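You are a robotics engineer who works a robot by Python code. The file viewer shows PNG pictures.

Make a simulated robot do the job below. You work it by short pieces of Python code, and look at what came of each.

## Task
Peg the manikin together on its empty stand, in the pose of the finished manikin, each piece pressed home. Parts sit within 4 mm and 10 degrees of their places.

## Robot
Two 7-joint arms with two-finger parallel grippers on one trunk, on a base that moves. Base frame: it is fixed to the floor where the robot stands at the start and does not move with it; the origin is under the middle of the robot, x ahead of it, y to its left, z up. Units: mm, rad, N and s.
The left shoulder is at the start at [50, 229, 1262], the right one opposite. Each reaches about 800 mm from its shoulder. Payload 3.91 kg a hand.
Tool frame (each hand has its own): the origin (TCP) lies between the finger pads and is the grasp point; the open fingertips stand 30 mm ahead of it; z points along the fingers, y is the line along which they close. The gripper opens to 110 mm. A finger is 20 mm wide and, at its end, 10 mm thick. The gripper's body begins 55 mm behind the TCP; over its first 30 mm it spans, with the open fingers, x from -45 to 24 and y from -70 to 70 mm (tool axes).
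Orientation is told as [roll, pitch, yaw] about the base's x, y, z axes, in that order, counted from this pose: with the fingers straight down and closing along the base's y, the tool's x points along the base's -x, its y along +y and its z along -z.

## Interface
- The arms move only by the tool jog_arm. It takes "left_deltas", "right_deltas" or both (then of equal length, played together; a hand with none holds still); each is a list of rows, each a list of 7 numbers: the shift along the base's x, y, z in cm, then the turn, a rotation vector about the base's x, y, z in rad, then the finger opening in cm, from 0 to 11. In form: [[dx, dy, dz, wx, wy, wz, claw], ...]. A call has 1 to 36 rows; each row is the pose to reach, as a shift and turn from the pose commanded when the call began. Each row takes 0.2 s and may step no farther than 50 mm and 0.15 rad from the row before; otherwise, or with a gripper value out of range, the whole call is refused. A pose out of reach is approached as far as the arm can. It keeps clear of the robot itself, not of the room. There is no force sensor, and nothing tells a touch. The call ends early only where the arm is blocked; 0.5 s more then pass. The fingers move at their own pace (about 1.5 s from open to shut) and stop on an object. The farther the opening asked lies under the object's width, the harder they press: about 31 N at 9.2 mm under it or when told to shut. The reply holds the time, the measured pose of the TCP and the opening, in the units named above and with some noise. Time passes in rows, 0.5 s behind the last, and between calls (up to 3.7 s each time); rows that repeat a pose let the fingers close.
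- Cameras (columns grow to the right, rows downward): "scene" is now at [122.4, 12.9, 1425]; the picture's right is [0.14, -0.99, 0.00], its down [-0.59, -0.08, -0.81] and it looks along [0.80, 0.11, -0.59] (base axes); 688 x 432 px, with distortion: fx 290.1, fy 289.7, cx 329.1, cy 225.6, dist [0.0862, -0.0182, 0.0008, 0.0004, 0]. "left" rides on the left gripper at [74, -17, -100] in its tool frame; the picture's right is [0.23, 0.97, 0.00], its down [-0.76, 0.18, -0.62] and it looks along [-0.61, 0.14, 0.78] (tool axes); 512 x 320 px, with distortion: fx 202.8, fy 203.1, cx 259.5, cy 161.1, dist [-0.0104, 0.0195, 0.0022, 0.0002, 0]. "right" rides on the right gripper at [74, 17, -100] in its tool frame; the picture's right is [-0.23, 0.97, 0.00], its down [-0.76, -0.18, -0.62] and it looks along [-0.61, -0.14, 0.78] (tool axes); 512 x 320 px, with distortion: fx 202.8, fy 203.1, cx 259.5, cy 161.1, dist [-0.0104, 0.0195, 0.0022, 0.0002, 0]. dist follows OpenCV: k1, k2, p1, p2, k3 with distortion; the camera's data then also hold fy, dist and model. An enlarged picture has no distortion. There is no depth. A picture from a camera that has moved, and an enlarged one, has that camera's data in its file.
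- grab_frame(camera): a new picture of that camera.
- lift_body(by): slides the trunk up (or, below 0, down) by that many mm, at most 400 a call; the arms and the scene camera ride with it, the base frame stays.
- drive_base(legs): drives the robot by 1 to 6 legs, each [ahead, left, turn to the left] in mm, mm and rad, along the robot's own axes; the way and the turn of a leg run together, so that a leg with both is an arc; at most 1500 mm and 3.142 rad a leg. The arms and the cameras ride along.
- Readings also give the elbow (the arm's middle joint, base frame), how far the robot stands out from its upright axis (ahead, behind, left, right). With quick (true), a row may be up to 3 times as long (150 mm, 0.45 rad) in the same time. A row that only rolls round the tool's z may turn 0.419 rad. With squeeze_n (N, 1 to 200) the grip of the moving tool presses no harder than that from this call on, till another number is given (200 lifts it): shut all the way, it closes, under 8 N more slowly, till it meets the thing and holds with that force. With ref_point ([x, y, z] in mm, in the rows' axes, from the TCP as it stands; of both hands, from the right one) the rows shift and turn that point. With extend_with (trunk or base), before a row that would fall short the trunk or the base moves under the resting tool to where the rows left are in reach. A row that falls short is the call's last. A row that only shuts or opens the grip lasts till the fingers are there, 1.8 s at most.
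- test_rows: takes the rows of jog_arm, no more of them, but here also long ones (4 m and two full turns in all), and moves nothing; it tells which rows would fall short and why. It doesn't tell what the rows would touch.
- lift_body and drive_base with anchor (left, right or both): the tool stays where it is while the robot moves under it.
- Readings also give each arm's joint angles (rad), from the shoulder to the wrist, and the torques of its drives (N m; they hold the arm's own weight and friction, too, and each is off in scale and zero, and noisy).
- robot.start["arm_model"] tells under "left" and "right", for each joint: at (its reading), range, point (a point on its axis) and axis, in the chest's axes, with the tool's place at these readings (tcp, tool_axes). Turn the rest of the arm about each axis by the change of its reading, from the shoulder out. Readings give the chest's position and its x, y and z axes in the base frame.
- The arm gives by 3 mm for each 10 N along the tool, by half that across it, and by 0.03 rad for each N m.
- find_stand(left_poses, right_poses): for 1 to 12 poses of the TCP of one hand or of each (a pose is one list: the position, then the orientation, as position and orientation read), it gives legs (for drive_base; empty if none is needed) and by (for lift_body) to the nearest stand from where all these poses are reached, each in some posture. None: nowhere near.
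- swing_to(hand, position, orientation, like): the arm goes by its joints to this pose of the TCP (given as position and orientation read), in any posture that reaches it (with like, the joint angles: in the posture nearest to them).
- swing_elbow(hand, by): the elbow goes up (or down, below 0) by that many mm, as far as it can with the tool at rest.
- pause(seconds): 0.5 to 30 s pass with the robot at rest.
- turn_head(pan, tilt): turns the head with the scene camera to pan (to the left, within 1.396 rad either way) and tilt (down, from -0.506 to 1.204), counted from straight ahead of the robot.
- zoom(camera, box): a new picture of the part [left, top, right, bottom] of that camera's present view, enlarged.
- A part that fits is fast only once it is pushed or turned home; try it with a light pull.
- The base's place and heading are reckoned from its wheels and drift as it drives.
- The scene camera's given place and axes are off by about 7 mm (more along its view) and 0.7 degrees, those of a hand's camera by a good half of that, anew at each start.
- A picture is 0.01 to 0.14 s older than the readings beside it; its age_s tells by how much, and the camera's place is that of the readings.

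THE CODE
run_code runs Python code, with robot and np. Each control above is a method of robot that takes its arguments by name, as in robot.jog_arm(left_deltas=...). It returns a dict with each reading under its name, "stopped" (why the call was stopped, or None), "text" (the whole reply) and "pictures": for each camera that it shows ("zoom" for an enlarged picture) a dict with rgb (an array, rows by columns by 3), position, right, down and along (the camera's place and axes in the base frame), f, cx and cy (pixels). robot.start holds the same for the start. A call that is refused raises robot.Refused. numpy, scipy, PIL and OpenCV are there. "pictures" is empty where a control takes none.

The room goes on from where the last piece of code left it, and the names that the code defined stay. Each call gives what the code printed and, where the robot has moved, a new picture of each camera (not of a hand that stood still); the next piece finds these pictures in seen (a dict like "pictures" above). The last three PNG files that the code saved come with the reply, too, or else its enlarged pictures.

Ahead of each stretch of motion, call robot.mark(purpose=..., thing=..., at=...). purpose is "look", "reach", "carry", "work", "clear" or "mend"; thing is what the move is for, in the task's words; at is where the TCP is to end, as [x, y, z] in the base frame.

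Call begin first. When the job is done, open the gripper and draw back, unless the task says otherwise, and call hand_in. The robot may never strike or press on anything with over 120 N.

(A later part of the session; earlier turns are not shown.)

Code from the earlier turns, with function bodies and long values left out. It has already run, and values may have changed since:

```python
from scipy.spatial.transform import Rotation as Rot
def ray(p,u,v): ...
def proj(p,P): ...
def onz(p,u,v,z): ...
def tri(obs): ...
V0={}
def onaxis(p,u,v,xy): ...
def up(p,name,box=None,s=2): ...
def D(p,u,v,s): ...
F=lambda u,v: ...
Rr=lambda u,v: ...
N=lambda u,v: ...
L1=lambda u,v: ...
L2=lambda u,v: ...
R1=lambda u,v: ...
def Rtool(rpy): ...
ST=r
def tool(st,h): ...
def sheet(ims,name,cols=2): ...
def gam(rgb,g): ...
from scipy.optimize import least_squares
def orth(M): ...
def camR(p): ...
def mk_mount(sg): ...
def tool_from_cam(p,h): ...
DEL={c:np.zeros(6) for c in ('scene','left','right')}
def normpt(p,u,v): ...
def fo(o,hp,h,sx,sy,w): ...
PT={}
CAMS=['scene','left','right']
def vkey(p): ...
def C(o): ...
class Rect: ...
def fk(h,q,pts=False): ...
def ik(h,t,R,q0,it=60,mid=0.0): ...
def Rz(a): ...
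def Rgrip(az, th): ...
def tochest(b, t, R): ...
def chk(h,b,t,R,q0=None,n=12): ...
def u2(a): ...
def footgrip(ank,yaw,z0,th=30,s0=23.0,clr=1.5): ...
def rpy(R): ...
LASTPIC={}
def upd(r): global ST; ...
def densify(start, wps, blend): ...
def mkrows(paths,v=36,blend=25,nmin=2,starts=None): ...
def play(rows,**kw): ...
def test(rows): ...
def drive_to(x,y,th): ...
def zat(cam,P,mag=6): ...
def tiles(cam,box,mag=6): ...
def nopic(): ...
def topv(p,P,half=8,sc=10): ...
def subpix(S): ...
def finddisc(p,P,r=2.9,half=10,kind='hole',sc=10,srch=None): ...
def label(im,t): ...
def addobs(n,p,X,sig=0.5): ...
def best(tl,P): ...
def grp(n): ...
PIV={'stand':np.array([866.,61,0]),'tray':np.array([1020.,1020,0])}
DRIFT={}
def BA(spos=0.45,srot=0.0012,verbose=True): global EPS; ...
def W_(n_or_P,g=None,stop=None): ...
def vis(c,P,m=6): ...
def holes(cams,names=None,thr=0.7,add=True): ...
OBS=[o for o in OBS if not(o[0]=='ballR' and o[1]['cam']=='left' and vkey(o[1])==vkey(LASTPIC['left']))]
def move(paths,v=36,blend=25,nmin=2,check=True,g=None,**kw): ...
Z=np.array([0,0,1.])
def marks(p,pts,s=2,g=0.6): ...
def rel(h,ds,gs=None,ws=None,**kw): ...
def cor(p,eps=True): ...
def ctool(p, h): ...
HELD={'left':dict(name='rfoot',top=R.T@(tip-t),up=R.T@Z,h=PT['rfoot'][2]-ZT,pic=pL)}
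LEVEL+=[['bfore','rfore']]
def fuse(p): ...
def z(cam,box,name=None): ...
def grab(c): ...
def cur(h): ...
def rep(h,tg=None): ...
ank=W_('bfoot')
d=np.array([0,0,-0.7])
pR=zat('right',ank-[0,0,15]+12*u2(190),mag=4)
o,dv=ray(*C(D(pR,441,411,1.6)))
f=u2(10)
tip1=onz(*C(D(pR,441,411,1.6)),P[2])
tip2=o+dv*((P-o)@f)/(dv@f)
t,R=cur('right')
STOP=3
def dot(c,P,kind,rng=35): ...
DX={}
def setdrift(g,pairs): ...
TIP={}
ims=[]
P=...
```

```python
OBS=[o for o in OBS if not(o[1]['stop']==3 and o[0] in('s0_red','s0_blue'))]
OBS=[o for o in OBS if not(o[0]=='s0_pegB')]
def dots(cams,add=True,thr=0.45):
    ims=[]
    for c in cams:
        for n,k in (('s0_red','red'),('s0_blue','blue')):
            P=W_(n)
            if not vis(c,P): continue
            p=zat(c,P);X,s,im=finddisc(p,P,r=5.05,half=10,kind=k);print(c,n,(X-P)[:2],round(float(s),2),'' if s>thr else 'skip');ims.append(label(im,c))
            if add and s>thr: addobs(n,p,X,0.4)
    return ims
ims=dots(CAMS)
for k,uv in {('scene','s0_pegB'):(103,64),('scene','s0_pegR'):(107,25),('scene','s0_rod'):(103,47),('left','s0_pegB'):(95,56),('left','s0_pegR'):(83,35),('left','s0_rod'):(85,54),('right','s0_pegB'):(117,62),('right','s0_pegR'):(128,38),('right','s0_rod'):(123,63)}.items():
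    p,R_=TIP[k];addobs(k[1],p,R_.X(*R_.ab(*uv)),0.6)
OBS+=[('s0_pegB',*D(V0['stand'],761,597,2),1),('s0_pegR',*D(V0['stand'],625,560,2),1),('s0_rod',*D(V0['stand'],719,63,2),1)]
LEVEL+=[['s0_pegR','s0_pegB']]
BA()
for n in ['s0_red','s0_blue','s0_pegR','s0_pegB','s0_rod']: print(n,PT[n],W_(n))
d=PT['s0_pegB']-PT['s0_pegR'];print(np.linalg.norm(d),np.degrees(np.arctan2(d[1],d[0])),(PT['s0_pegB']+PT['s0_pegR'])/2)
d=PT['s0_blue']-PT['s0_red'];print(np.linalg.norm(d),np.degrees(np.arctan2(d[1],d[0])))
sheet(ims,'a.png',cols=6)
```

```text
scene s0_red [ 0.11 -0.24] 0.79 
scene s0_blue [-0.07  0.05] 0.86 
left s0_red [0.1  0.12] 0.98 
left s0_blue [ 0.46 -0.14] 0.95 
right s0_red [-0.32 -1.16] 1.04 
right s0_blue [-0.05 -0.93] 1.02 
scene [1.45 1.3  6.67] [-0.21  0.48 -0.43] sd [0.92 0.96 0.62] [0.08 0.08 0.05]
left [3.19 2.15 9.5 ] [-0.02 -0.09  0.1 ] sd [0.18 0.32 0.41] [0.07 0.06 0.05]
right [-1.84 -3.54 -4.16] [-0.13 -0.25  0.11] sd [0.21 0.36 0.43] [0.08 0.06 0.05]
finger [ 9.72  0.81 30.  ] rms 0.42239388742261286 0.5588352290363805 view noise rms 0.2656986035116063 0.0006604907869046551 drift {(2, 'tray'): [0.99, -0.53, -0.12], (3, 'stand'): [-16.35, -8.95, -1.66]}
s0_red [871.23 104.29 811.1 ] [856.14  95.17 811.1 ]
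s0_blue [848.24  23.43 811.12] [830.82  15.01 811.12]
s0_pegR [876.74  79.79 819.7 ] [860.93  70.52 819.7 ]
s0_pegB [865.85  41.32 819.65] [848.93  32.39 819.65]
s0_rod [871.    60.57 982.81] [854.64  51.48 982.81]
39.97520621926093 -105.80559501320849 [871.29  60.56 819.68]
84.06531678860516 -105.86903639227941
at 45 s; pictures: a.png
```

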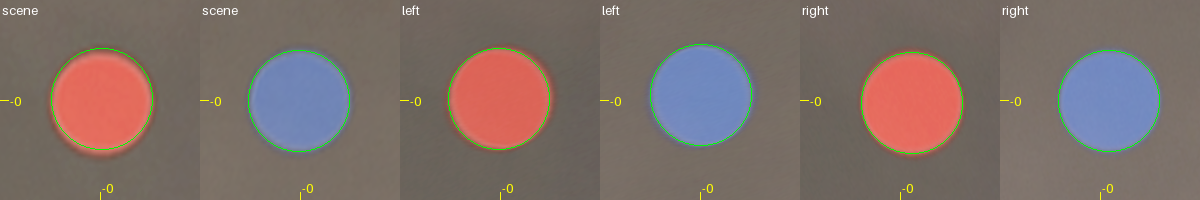

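```python
def sframe():
    o=(W_('s0_pegR')+W_('s0_pegB'))/2;d=(W_('s0_blue')-W_('s0_red'))+(W_('s0_pegB')-W_('s0_pegR'))
    return np.array([o[0],o[1],PT['s0_red'][2]-0.1]),np.degrees(np.arctan2(d[1],d[0]))-90
def SP(f,l,h):
    o,a=sframe();return o+Rz(np.radians(a))@[f,l,h]
def toS(P):
    o,a=sframe();return Rz(-np.radians(a))@(np.array(P)-o)
def place_pose(h,bottom,az):
    H=HELD[h];u=H['up']/np.linalg.norm(H['up']);th=np.degrees(np.arctan2(-u[0],-u[2]));R=Rgrip(az,th)
    w=np.cross(R@u,Z);R=Rot.from_rotvec(w).as_matrix()@R
    return np.array(bottom)-R@(H['top']-H['h']*u),R
o,a=sframe();print(o,a)
hv=place_pose('right',SP(0,20,8.7+5),a+180)
robot.mark(purpose='carry',thing='blue foot onto the stand',at=(hv[0]-13.7*Z).tolist())
r=move({'right':[(hv[0]+35*Z+25*u2(a),hv[1]),hv],'left':[([830,205,905],Rgrip(-45,20))]},v=28)
for c in CAMS: grab(c)
ims=dots(CAMS)
def held_pts(h,p=None):
    t,R=ctool(p or LASTPIC[h],h);H=HELD[h];return t+R@H['top'],t+R@(H['top']-H['h']*H['up'])
top,bot=held_pts('right');print(toS(top),toS(bot))
pR=zat('right',SP(0,20,20),mag=4);pL=zat('left',SP(0,20,20),mag=6)
RA=Rect(pR,SP(0,20,0),-25,25,-8,52,sc=12,g=0.6);RB=Rect(pL,SP(0,20,0),-25,25,-8,52,sc=12,g=0.6)
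sheet([x.img(step=5,axis=True,marks=[top,bot,SP(0,20,8.7)]) for x in (RA,RB)],'a.png')
```

```text
[854.93  51.45 811.  ] -197.50854242777544
right t [820.51  43.04 859.75] rpy [ -0.38 -31.33 -17.28] w 14.9 q [ 1.    0.48 -1.26  1.81  0.54 -1.61  1.39] | read-cam [ 0.58  1.33 -0.11] | err [-1.41  1.88  1.92] [-0.13 -0.03  0.03] deg
left t [832.   202.53 903.56] rpy [  0.16 -19.96 -45.11] w 14.8 q [ 1.11  0.47 -1.17  1.71  1.05 -1.48  0.4 ] | read-cam [-0.2  -1.86  0.67] | err [ 2.   -2.47 -1.44] [ 0.13 -0.08 -0.06] deg
scene s0_red [-0.45  0.43] 0.79 
scene s0_blue [-0.1   0.36] 0.85 
left s0_red [-0.05 -0.14] 1.13 
left s0_blue [ 2.01 -1.97] 0.03 skip
right s0_red [0.37 0.38] 1.32 
right s0_blue [ 0.04 -0.27] 1.2 
[ 1.9  18.62 45.05] [ 1.87 18.68 15.65]
at 47 s; pictures: scene, right, left, a.png
```

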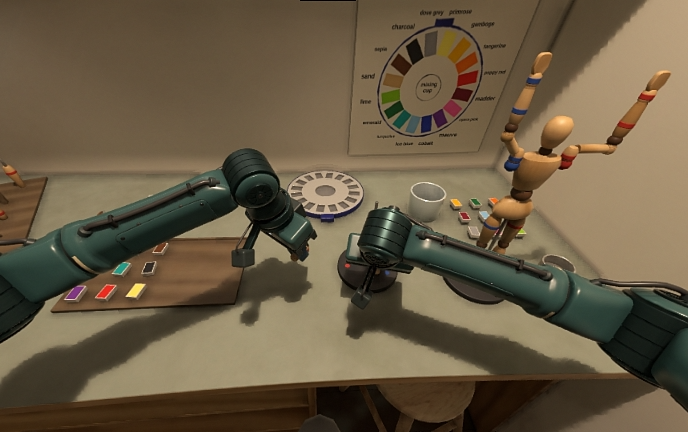

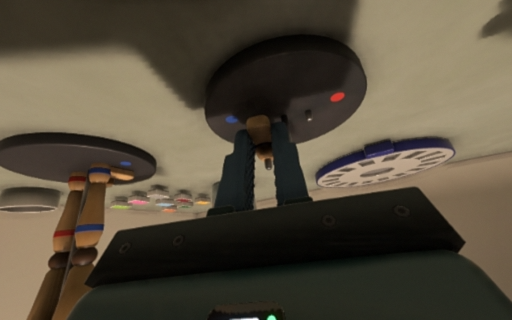

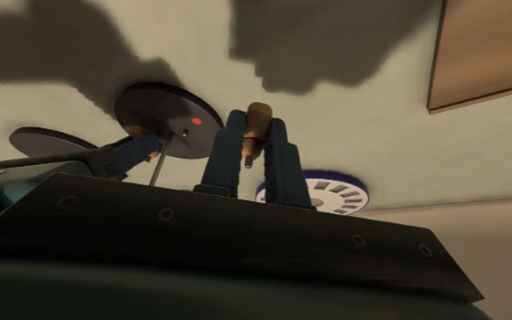

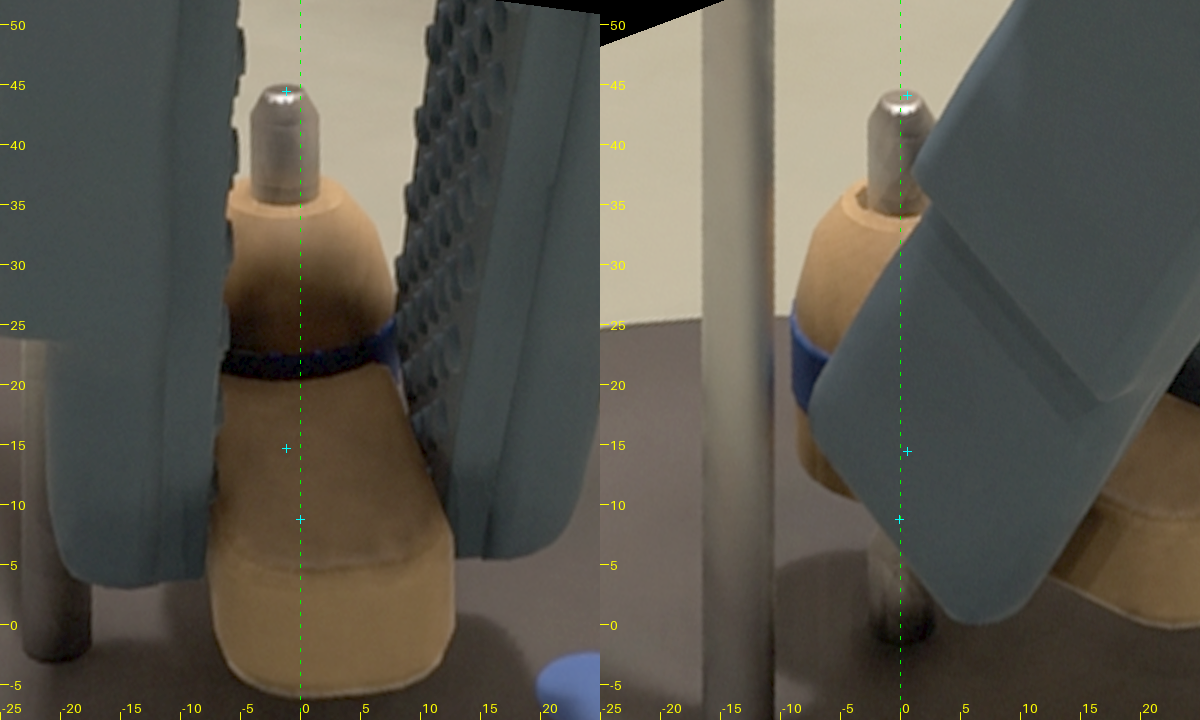

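```python
def pnp(p,spos=0.6,srot=0.0012):
    k=vkey(p);oo=[o for o in OBS if vkey(o[1])==k]
    if not oo: return
    Pw=np.array([W_(o[0],stop=o[1]['stop']) for o in oo]);N_=np.array([normpt(*o[1:4]) for o in oo]);w=np.array([o[1]['f']/o[4] for o in oo])
    d=DEL[p['cam']];Rd=Rot.from_rotvec(d[3:]).as_matrix();c0=(Pw-p['position'])@camR(p)
    def res(e):
        c=(c0-e[:3]-np.cross(e[3:],c0)-d[:3])@Rd
        return np.r_[((c[:,:2]/c[:,2:]-N_)*w[:,None]).ravel(),e/np.array([spos]*3+[srot]*3)]
    EPS[k]=least_squares(res,np.zeros(6),loss='soft_l1',f_scale=3,x_scale=[1,1,1,.002,.002,.002]).x
def offs(*views):
    # views: (rect, part_a - peg_a) -> horizontal offset of the part from the peg
    A=np.array([v[0].e[:2] for v in views]);b=np.array([v[1] for v in views])
    return np.r_[np.linalg.lstsq(A,b,rcond=None)[0],0]
def look2(h,P,h2,b0,b1,half=22,mk=(),sc=12,usedots=True,mags=(None,None)):
    global RA,RB
    cams=[h,h2]
    for c in cams: grab(c)
    if usedots:
        dots(cams)
        for c in cams: pnp(LASTPIC[c])
    out=[]
    for c,mg in zip(cams,mags):
        p=cor(LASTPIC[c]);e=np.cross(P-p['position'],Z);e/=np.linalg.norm(e)
        uv=proj(p,[P+e*x+Z*y for x in(-half,half) for y in(b0,b1)])
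        tl=tiles(c,[*uv.min(0)-2,*uv.max(0)+2],mag=mg or 6)
        out.append(Rect(tl,P,-half,half,b0,b1,sc=sc,g=0.6))
    RA,RB=out;m=list(mk)
    if h in HELD: m+=list(held_pts(h));print('held top/bottom rel. target',m[-2]-P,m[-1]-P)
    sheet([label(x.img(step=5,axis=True,marks=m),'      '+c) for x,c in zip(out,cams)],'a.png')
off=offs((RA,-1.15),(RB,-0.05));print(off)
d=-off-5*Z
r=rel('right',[-off-1.5*Z,d,d]);rep('right')
look2('right',SP(0,20,0),'left',-8,46,half=25,mk=[SP(0,0,0),SP(0,0,30)])
```

```text
[-0.57  1.52  0.  ]
right t [822.62  40.33 852.68] rpy [ -0.38 -31.34 -17.28] w 14.9 q [ 0.99  0.48 -1.27  1.8   0.53 -1.6   1.38] | read-cam [-0.84  1.55 -0.36]
right s0_red [ 0.24 -0.85] 1.35 
right s0_blue [ 0.09 -0.83] 1.21 
left s0_red [0.08 0.13] 1.1 
left s0_blue [-0.34  2.27] 0.02 skip
held top/bottom rel. target [ 0.62  0.02 37.95] [ 0.64 -0.05  8.55]
at 48 s; pictures: scene, right, a.png
```

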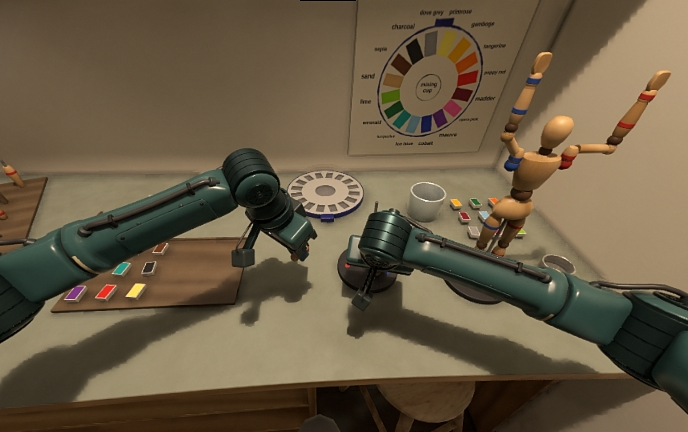

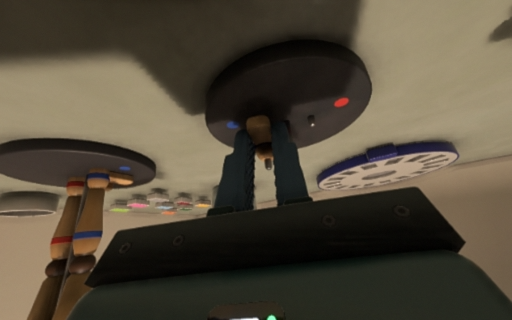

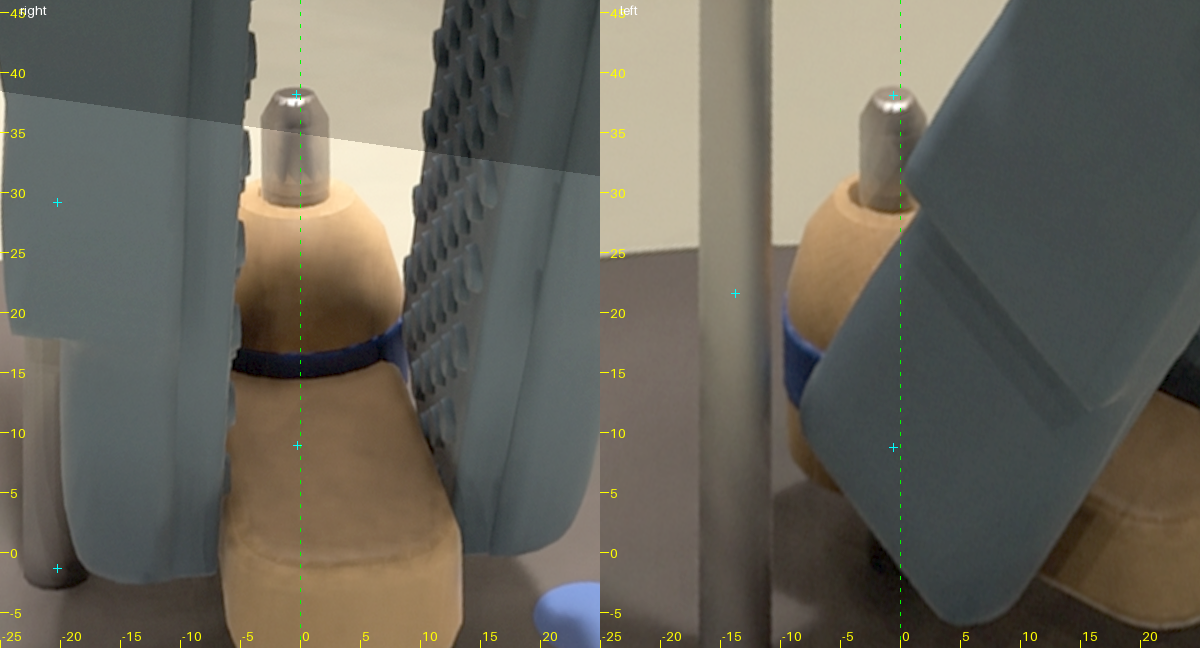

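```python
off=offs((RA,-0.35),(RB,-0.6));print(off)
robot.mark(purpose='work',thing='blue foot pressed onto its peg',at=(cur('right')[0]-9*Z).tolist())
print(ST['right_joint torques'])
r=rel('right',[-off-0.5*Z,-off-2.5*Z,-off-5*Z,-off-7*Z,-off-8.5*Z]);rep('right')
print(ST['right_joint torques'])
look2('right',SP(0,20,0),'left',-12,40,half=25,mk=[SP(0,0,0),SP(0,0,30)])
```

```text
[0.6  0.11 0.  ]
[11.17, 2.25, 6.3, 3.17, -0.3, 0.17, 0.04]
right t [821.85  40.55 845.43] rpy [ -0.13 -31.35 -17.2 ] w 14.9 q [ 0.99  0.49 -1.29  1.79  0.53 -1.57  1.4 ] | read-cam [0.69 0.3  0.54]
[10.95, 4.68, 6.6, 2.84, -0.39, -0.16, 0.08]
right s0_red [1.23 0.33] 1.28 
right s0_blue [ 0.76 -0.52] 0.69 
left s0_red [0.1  0.19] 1.16 
left s0_blue [-2.85 -3.95] 0.12 skip
held top/bottom rel. target [ 0.46 -0.75 29.89] [ 0.5  -0.74  0.49]
at 49 s; pictures: scene, right, a.png
```

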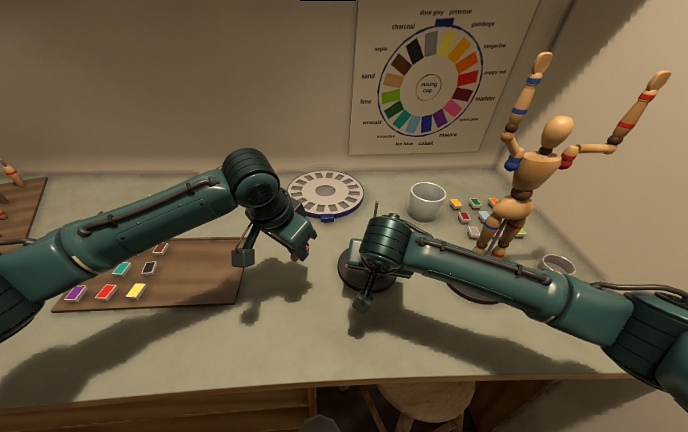

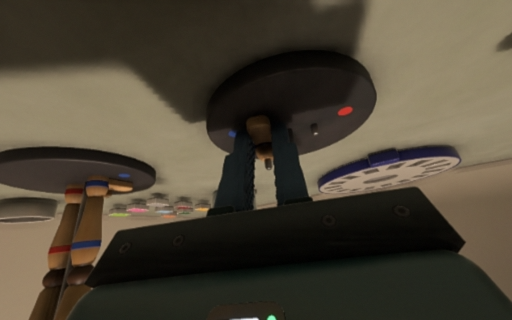

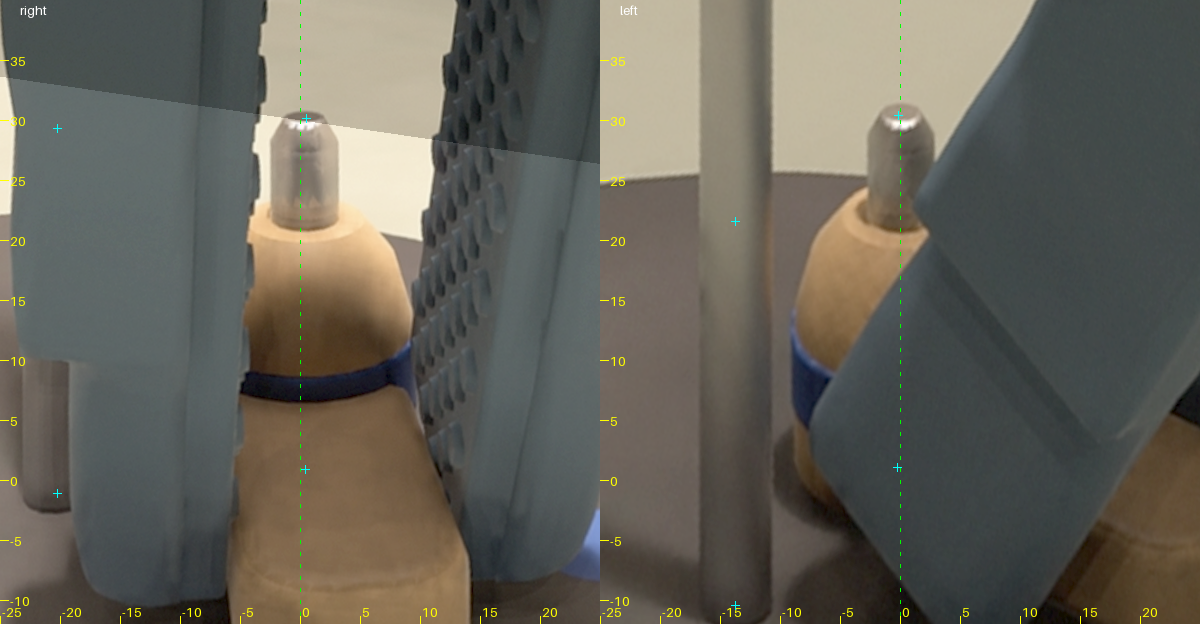

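```python
r=rel('right',[-1.5*Z,-3*Z,-4.5*Z,-4.5*Z]);rep('right')
print(ST['right_joint torques'])
look2('right',SP(0,20,0),'left',-12,40,half=25,mk=[SP(0,0,0),SP(0,0,30)])
```

```text
right t [822.5   40.29 844.09] rpy [ -0.11 -31.52 -17.18] w 14.9 q [ 0.98  0.49 -1.29  1.79  0.52 -1.57  1.4 ] | read-cam [ 0.41  0.22 -1.39]
[9.47, 5.5, 5.76, 1.89, -0.14, -0.21, 0.06]
right s0_red [1.06 0.05] 1.3 
right s0_blue [ 0.76 -0.5 ] 0.65 
left s0_red [0.1  0.66] 1.14 
left s0_blue [-4.75 -0.85] 0.15 skip
held top/bottom rel. target [ 0.68 -0.75 28.95] [ 0.81 -0.74 -0.45]
at 50 s; pictures: scene, a.png
```

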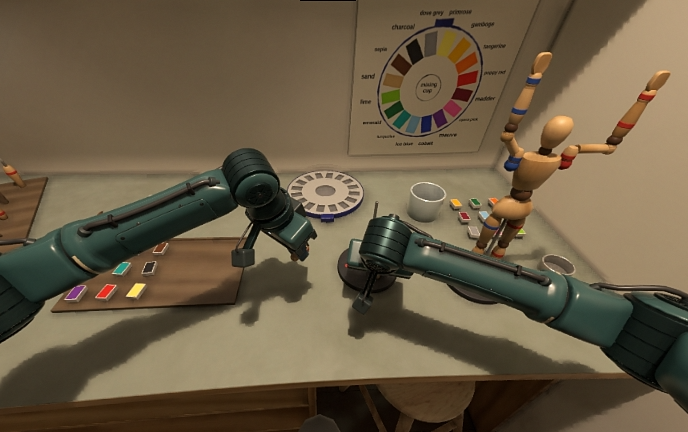

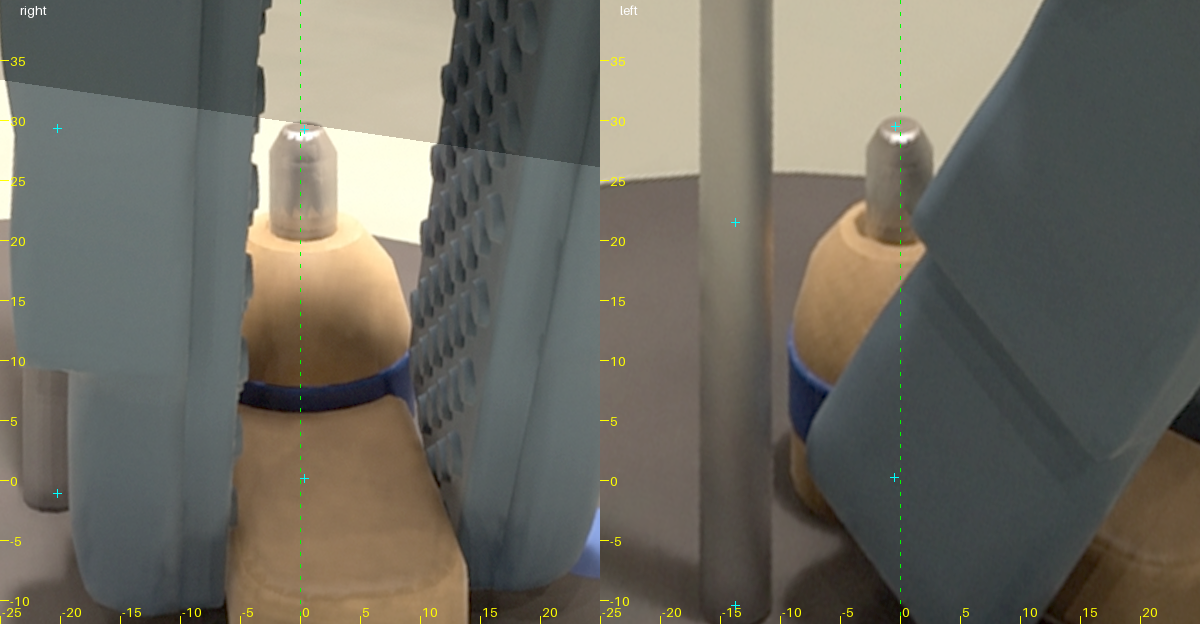

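```python
def force(h,tau0,tau1):
    q=np.array(ST[h+'_joint angles']);tc,Rt,P,A=fk(h,q,True);Jv=np.cross(A,tc-P)/1000
    F=np.linalg.lstsq(Jv,-(np.array(tau1)-np.array(tau0)),rcond=None)[0];return Rz(ST['robot x, y, heading'][2])@F
tau_free=[11.17, 2.25, 6.3, 3.17, -0.3, 0.17, 0.04]
print('F on hand',force('right',tau_free,ST['right_joint torques']))
robot.mark(purpose='work',thing='light pull on the blue foot',at=(cur('right')[0]+2*Z).tolist())
r=rel('right',[2*Z,4*Z,5.5*Z,5.5*Z]);rep('right')
print(ST['right_joint torques'],'F on hand',force('right',tau_free,ST['right_joint torques']))
look2('right',SP(0,20,0),'left',-12,40,half=25,mk=[SP(0,0,0),SP(0,0,30)])
```

```text
F on hand [1.35 5.08 2.47]
right t [822.25  40.55 843.87] rpy [ -0.05 -31.27 -17.25] w 14.9 q [ 0.98  0.49 -1.29  1.79  0.53 -1.57  1.4 ] | read-cam [ 0.69  0.3  -1.95]
[13.2, 4.31, 7.52, 3.02, -0.86, -0.57, 0.01] F on hand [ 1.45  4.44 -4.96]
right s0_red [ 1.8  -0.23] 1.28 
right s0_blue [ 1.32 -1.18] 0.65 
left s0_red [ 1.26 -0.52] 1.16 
left s0_blue [-4.7 -0.6] 0.15 skip
held top/bottom rel. target [ 0.45 -0.21 28.21] [ 0.47 -0.14 -1.19]
at 51 s; pictures: scene, a.png
```

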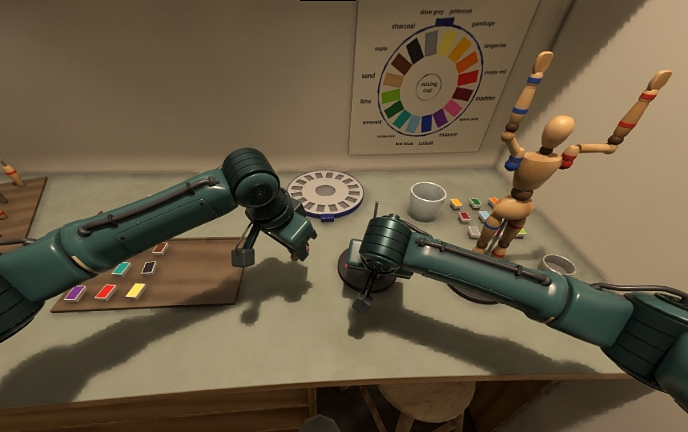

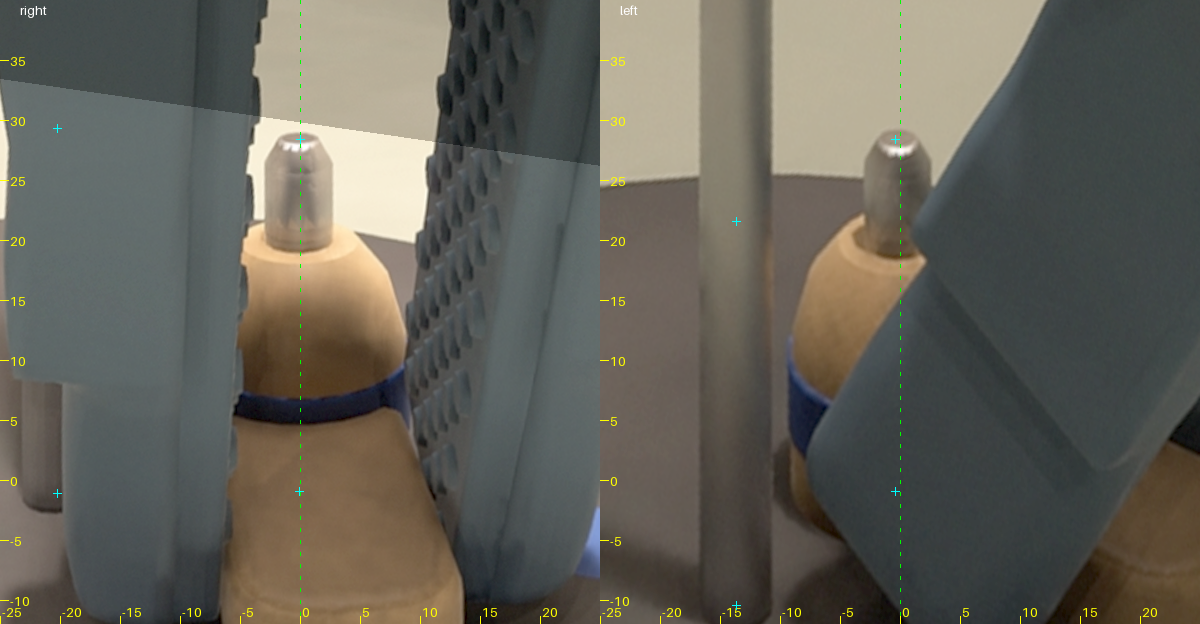

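```python
pL0=HELD['left']['pic'];tip=onz(*C(D(pL0,374,483,1.6)),PT['rfoot'][2]);t,R=ctool(pL0,'left');print(HELD['left']['top'],R.T@(tip-t),PT['rfoot'][2]-PT['cR'][2])
HELD['left'].update(top=R.T@(tip-t),h=28.3)
robot.mark(purpose='clear',thing='blue foot',at=[765,-70,905])
r=rel('right',[-2.5*Z,-2.5*Z],gs=[0,23]);HELD.pop('right')
o,a=sframe();t,R=cur('right');tl,Rl=cur('left')
hv=place_pose('left',SP(0,-20,8.7+5),a+180)
r=move({'right':[(t+40*Z+20*u2(a),R),([760,-80,905],Rgrip(5,31))]},v=30)
robot.mark(purpose='carry',thing='red foot onto the stand',at=(hv[0]-13.7*Z).tolist())
r=move({'left':[(hv[0]+35*Z+25*u2(a),hv[1]),hv]},v=28)
look2('left',SP(0,-20,0),'right',-8,50,half=25,mk=[SP(0,0,0),SP(0,0,30),SP(0,20,28.3),SP(0,-20,8.7)])
```

```text
[-22.03  -0.14  12.23] [-21.65  -0.25  11.6 ] 29.567903344983392
right t [762.2  -81.52 904.25] rpy [ -0.2  -31.22   4.84] w 22.7 q [ 0.97  1.08 -1.15  2.16  0.85 -1.27  0.91] | read-cam [ 1.2   0.44 -0.69] | err [ 2.2  -1.52 -0.75] [-0.15 -0.24 -0.26] deg
left t [836.11  81.12 856.04] rpy [ -0.2  -20.14 -17.39] w 14.8 q [ 1.1   0.04 -1.28  1.34  0.75 -1.5   0.96] | read-cam [-0.42  0.36  1.13] | err [-1.72  3.04 -0.39] [-0.32  0.13  0.05] deg
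left s0_red [0.62 0.55] 0.72 
left s0_blue [0.68 0.08] 1.3 
right s0_red [0.1  0.32] 0.16 skip
right s0_blue [1.68 0.71] 1.06 
held top/bottom rel. target [-1.86  2.47 41.08] [-1.92  2.33 12.78]
at 56 s; pictures: scene, right, left, a.png
```

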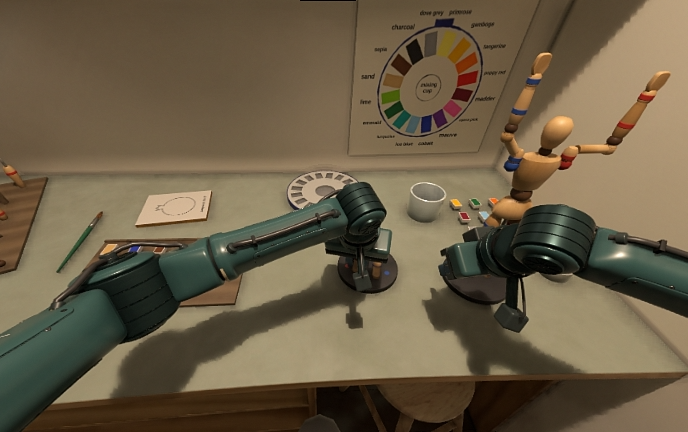

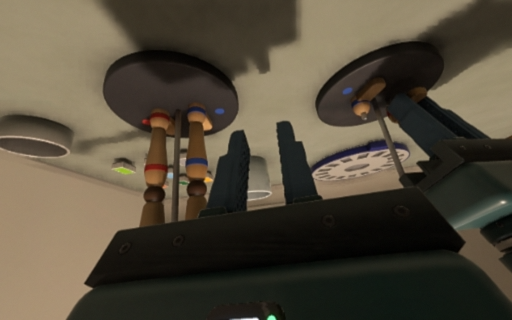

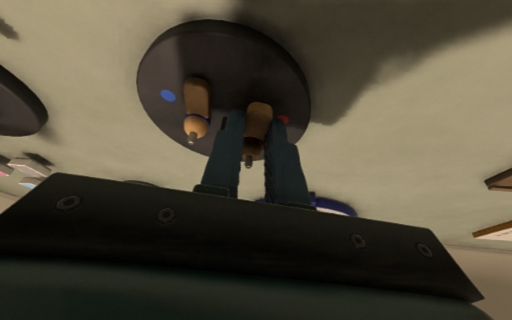

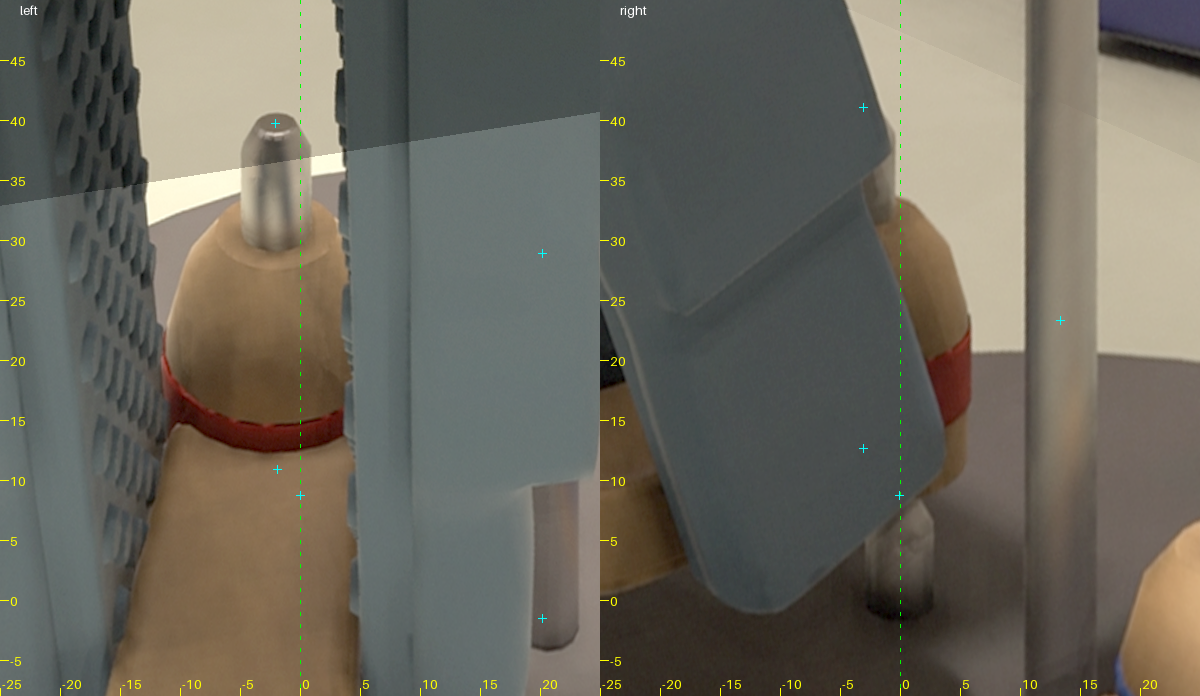

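```python
off=offs((RA,-2.15),(RB,-3.27));print(off)
d=-off-2.5*Z
r=rel('left',[-off*.7-.7*Z,d,d]);rep('left')
look2('left',SP(0,-20,0),'right',-8,46,half=25,mk=[SP(0,0,0),SP(0,0,30),SP(0,20,28.3),SP(0,-20,8.7)])
```

```text
[-1.94  2.64  0.  ]
left t [838.37  77.61 853.79] rpy [ -0.22 -20.23 -17.45] w 14.8 q [ 1.1   0.03 -1.28  1.32  0.75 -1.49  0.96] | read-cam [-1.95 -1.63  0.62]
left s0_red [ 1.08 -0.36] 0.86 
left s0_blue [ 1.09 -0.8 ] 1.29 
right s0_red [4.41 0.79] 0.13 skip
right s0_blue [1.67 0.7 ] 1.07 
held top/bottom rel. target [-0.03 -0.16 38.87] [-0.06 -0.32 10.57]
at 57 s; pictures: scene, a.png
```

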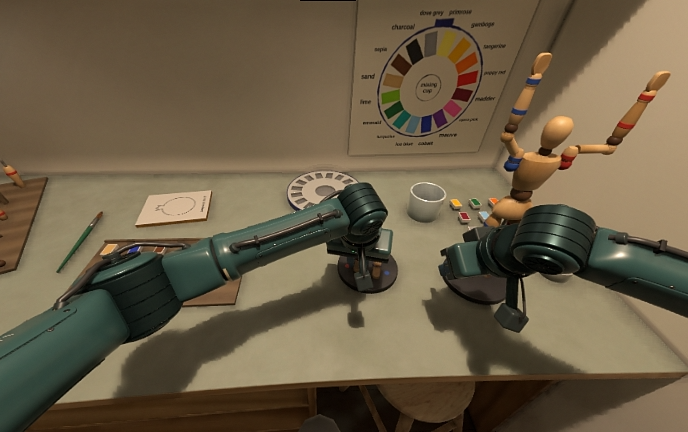

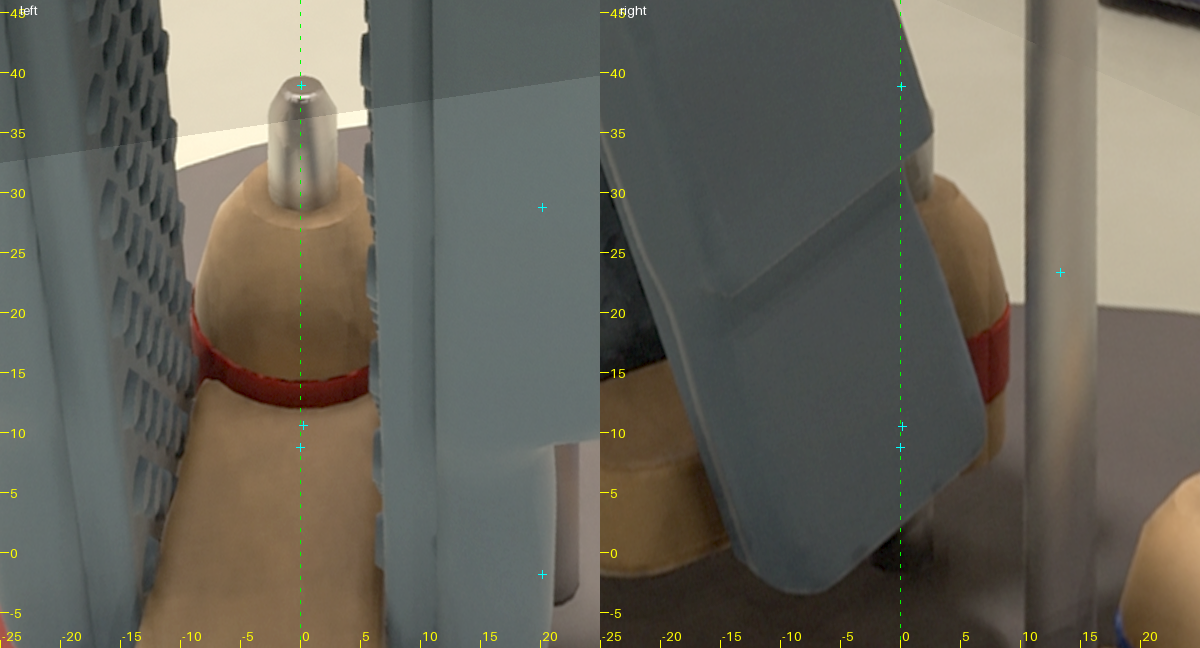

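```python
tau_free=ST['left_joint torques']
robot.mark(purpose='work',thing='red foot pressed onto its peg',at=(cur('left')[0]-10.6*Z).tolist())
r=rel('left',[-k*Z for k in (1.5,4,7,10,12.5,14.5,15.6,15.6)]);rep('left')
print('F on hand',force('left',tau_free,ST['left_joint torques']))
look2('left',SP(0,-20,0),'right',-12,36,half=25,mk=[SP(0,0,0),SP(0,0,30),SP(0,20,28.3),SP(0,-20,28.3)])
```

```text
left t [838.09  78.87 843.21] rpy [ -0.16 -20.35 -17.52] w 14.8 q [ 1.08  0.03 -1.29  1.3   0.73 -1.47  0.96] | read-cam [ 0.62 -1.93  0.79]
F on hand [-1.7   2.    8.41]
left s0_red [0.24 0.68] 0.52 
left s0_blue [0.17 0.49] 1.31 
right s0_red [-3.21 -2.47] 0.19 skip
right s0_blue [1.69 0.37] 1.06 
held top/bottom rel. target [ 0.3   0.08 28.62] [ 0.34 -0.1   0.32]
at 58 s; pictures: scene, left, a.png
```

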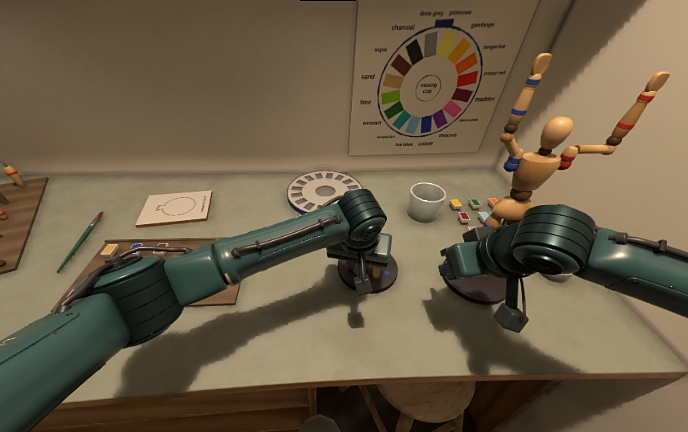

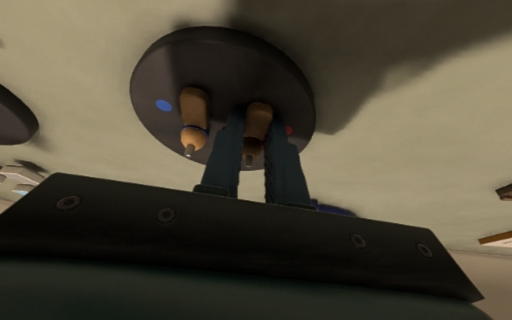

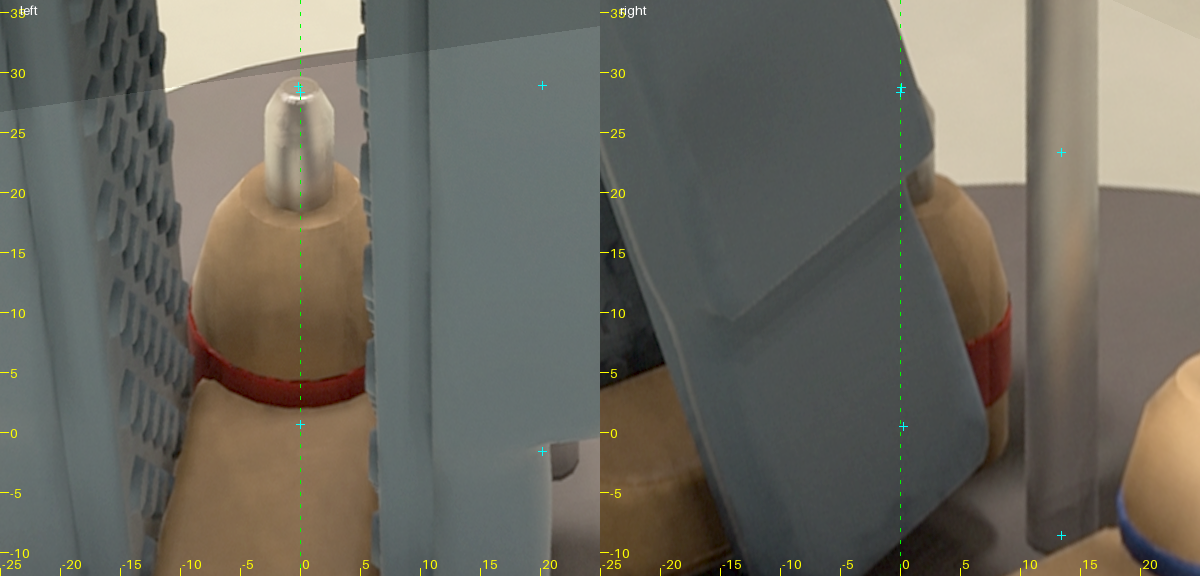

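```python
robot.mark(purpose='work',thing='light pull on the red foot',at=(cur('left')[0]+2*Z).tolist())
r=rel('left',[3*Z,5.5*Z,7*Z,7*Z]);rep('left')
print('F on hand',force('left',tau_free,ST['left_joint torques']))
look2('left',SP(0,-20,0),'right',-12,36,half=25,mk=[SP(0,0,0),SP(0,0,30),SP(0,20,28.3),SP(0,-20,28.3)])
```

```text
left t [837.66  78.85 845.9 ] rpy [ -0.15 -20.2  -17.56] w 14.8 q [ 1.08  0.03 -1.28  1.31  0.74 -1.47  0.96] | read-cam [-1.12 -0.89  0.2 ]
F on hand [ 1.16 -1.87 -1.95]
left s0_red [0.57 0.71] 0.56 
left s0_blue [0.34 0.27] 1.31 
right s0_red [0.5  0.94] 0.18 skip
right s0_blue [1.68 0.51] 1.07 
held top/bottom rel. target [-0.05  0.03 30.91] [-0.09 -0.13  2.61]
at 59 s; pictures: scene, a.png
```

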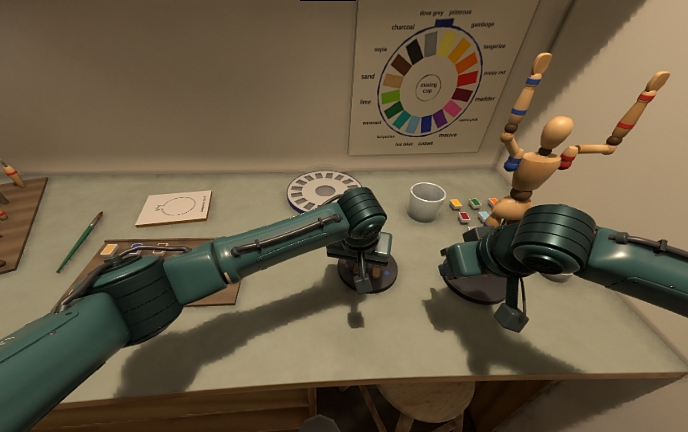

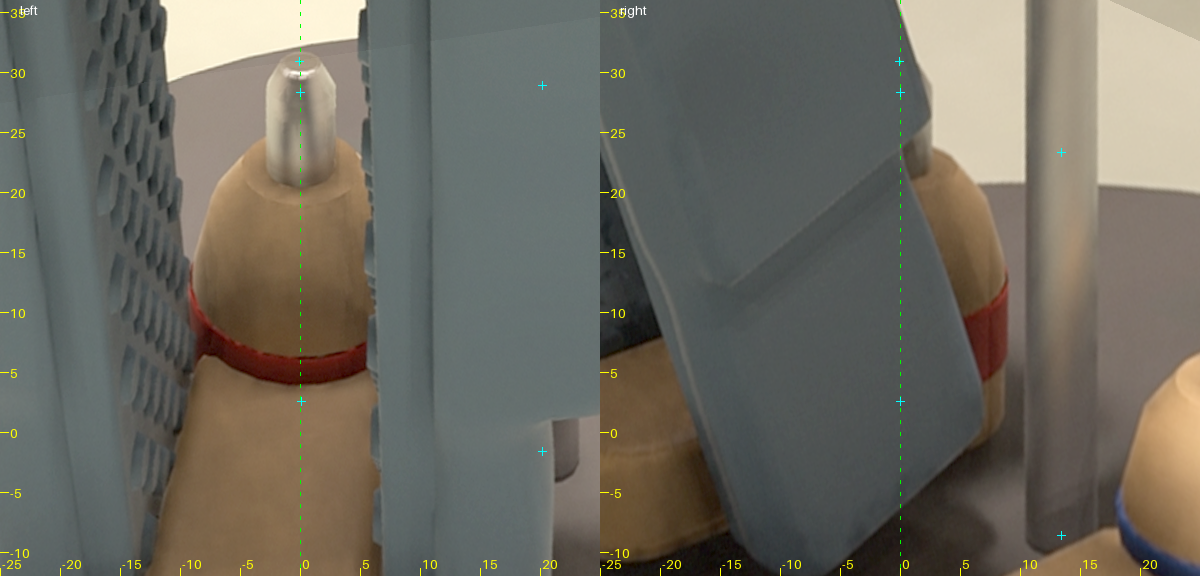

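```python
robot.mark(purpose='work',thing='red foot lifted clear and pressed home again',at=(cur('left')[0]-2.6*Z).tolist())
r=rel('left',[k*Z for k in (4,7.5,8,5,1,-3,-6,-8.5,-10.6,-10.6,-10.6,-10.6)]);rep('left')
print('F on hand',force('left',tau_free,ST['left_joint torques']))
look2('left',SP(0,-20,0),'right',-12,36,half=25,mk=[SP(0,0,0),SP(0,0,30),SP(0,20,28.3),SP(0,-20,28.3)])
```

```text
left t [838.39  78.82 842.51] rpy [ -0.08 -20.59 -17.49] w 14.8 q [ 1.07  0.02 -1.28  1.3   0.73 -1.47  0.95] | read-cam [-0.78 -1.64 -0.02]
F on hand [-2.82  3.68 15.18]
left s0_red [-0.15  0.69] 0.52 
left s0_blue [0.1  1.07] 1.32 
right s0_red [-3.95 -2.85] 0.16 skip
right s0_blue [ 0.41 -0.44] 1.08 
held top/bottom rel. target [ 0.09  0.02 28.77] [ 0.26 -0.14  0.47]
at 62 s; pictures: scene, a.png
```

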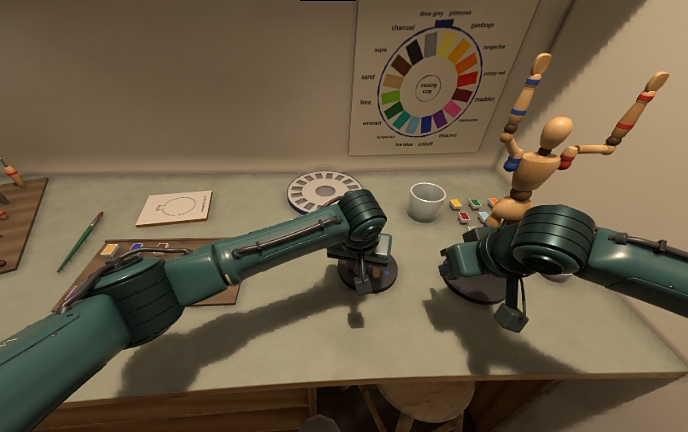

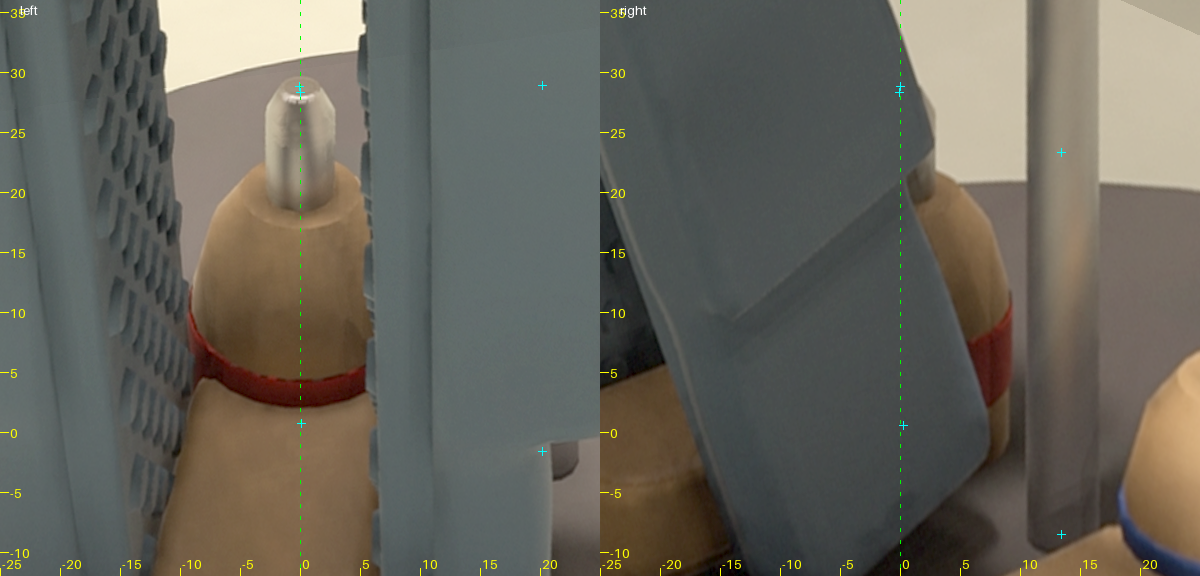

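```python
robot.mark(purpose='work',thing='light pull on the red foot',at=(cur('left')[0]+2*Z).tolist())
r=rel('left',[4*Z,8*Z,10.3*Z,10.3*Z]);rep('left')
print('F on hand',force('left',tau_free,ST['left_joint torques']))
look2('left',SP(0,-20,0),'right',-12,36,half=25,mk=[SP(0,0,0),SP(0,0,30),SP(0,20,28.3),SP(0,-20,28.3)])
```

```text
left t [838.4   79.   846.59] rpy [ -0.24 -20.32 -17.49] w 14.8 q [ 1.08  0.03 -1.28  1.31  0.73 -1.48  0.95] | read-cam [-0.79 -0.2   2.03]
F on hand [ 1.42 -0.71 -1.53]
left s0_red [1.94 0.56] 0.53 
left s0_blue [ 1.79 -0.51] 1.29 
right s0_red [0.66 1.82] 0.17 skip
right s0_blue [1.7  0.49] 1.06 
held top/bottom rel. target [-0.03  0.3  31.01] [-0.03  0.12  2.71]
at 63 s; pictures: scene, a.png
```

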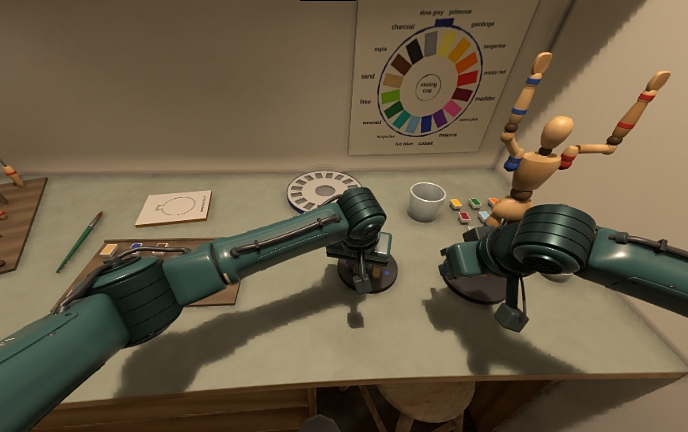

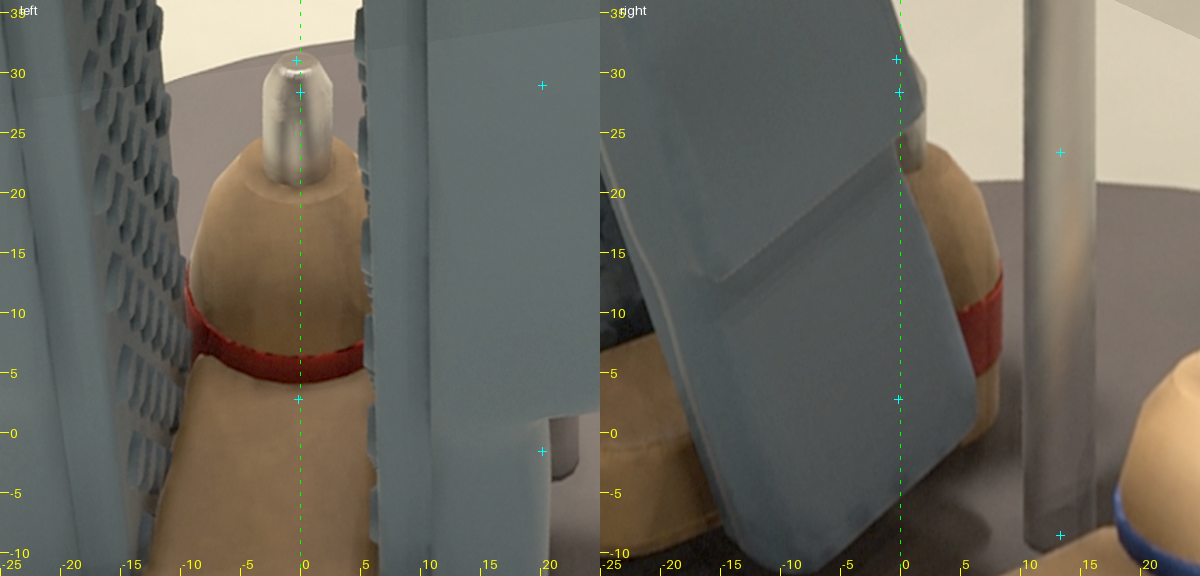

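```python
def view(c,P,a0,a1,b0,b1,sc=12,mk=(),axis=True,step=5,mag=6,g=0.6,e=None,upv=None):
    p=cor(LASTPIC[c]);P=np.array(P,float);uv_=Z if upv is None else np.array(upv,float)
    ee=np.cross(P-p['position'],uv_) if e is None else np.array(e,float);ee=ee/np.linalg.norm(ee)
    uv=proj(p,[P+ee*x+uv_*y for x in(a0,a1) for y in(b0,b1)])
    tl=tiles(c,[*uv.min(0)-2,*uv.max(0)+2],mag=mag)
    R_=Rect(tl,P,a0,a1,b0,b1,sc=sc,g=g,e=ee,upv=uv_);R_.im=label(R_.img(step=step,axis=axis,marks=mk),'      '+c);return R_
vs=[view(c,SP(0,l,0),-11,11,-10,35,sc=15,mk=[SP(0,l,28.3),SP(0,l,0)]) for c in('left','right') for l in(20,-20)]
sheet([v.im for v in vs],'a.png',cols=4)
```

```text
at 63 s; pictures: a.png
```

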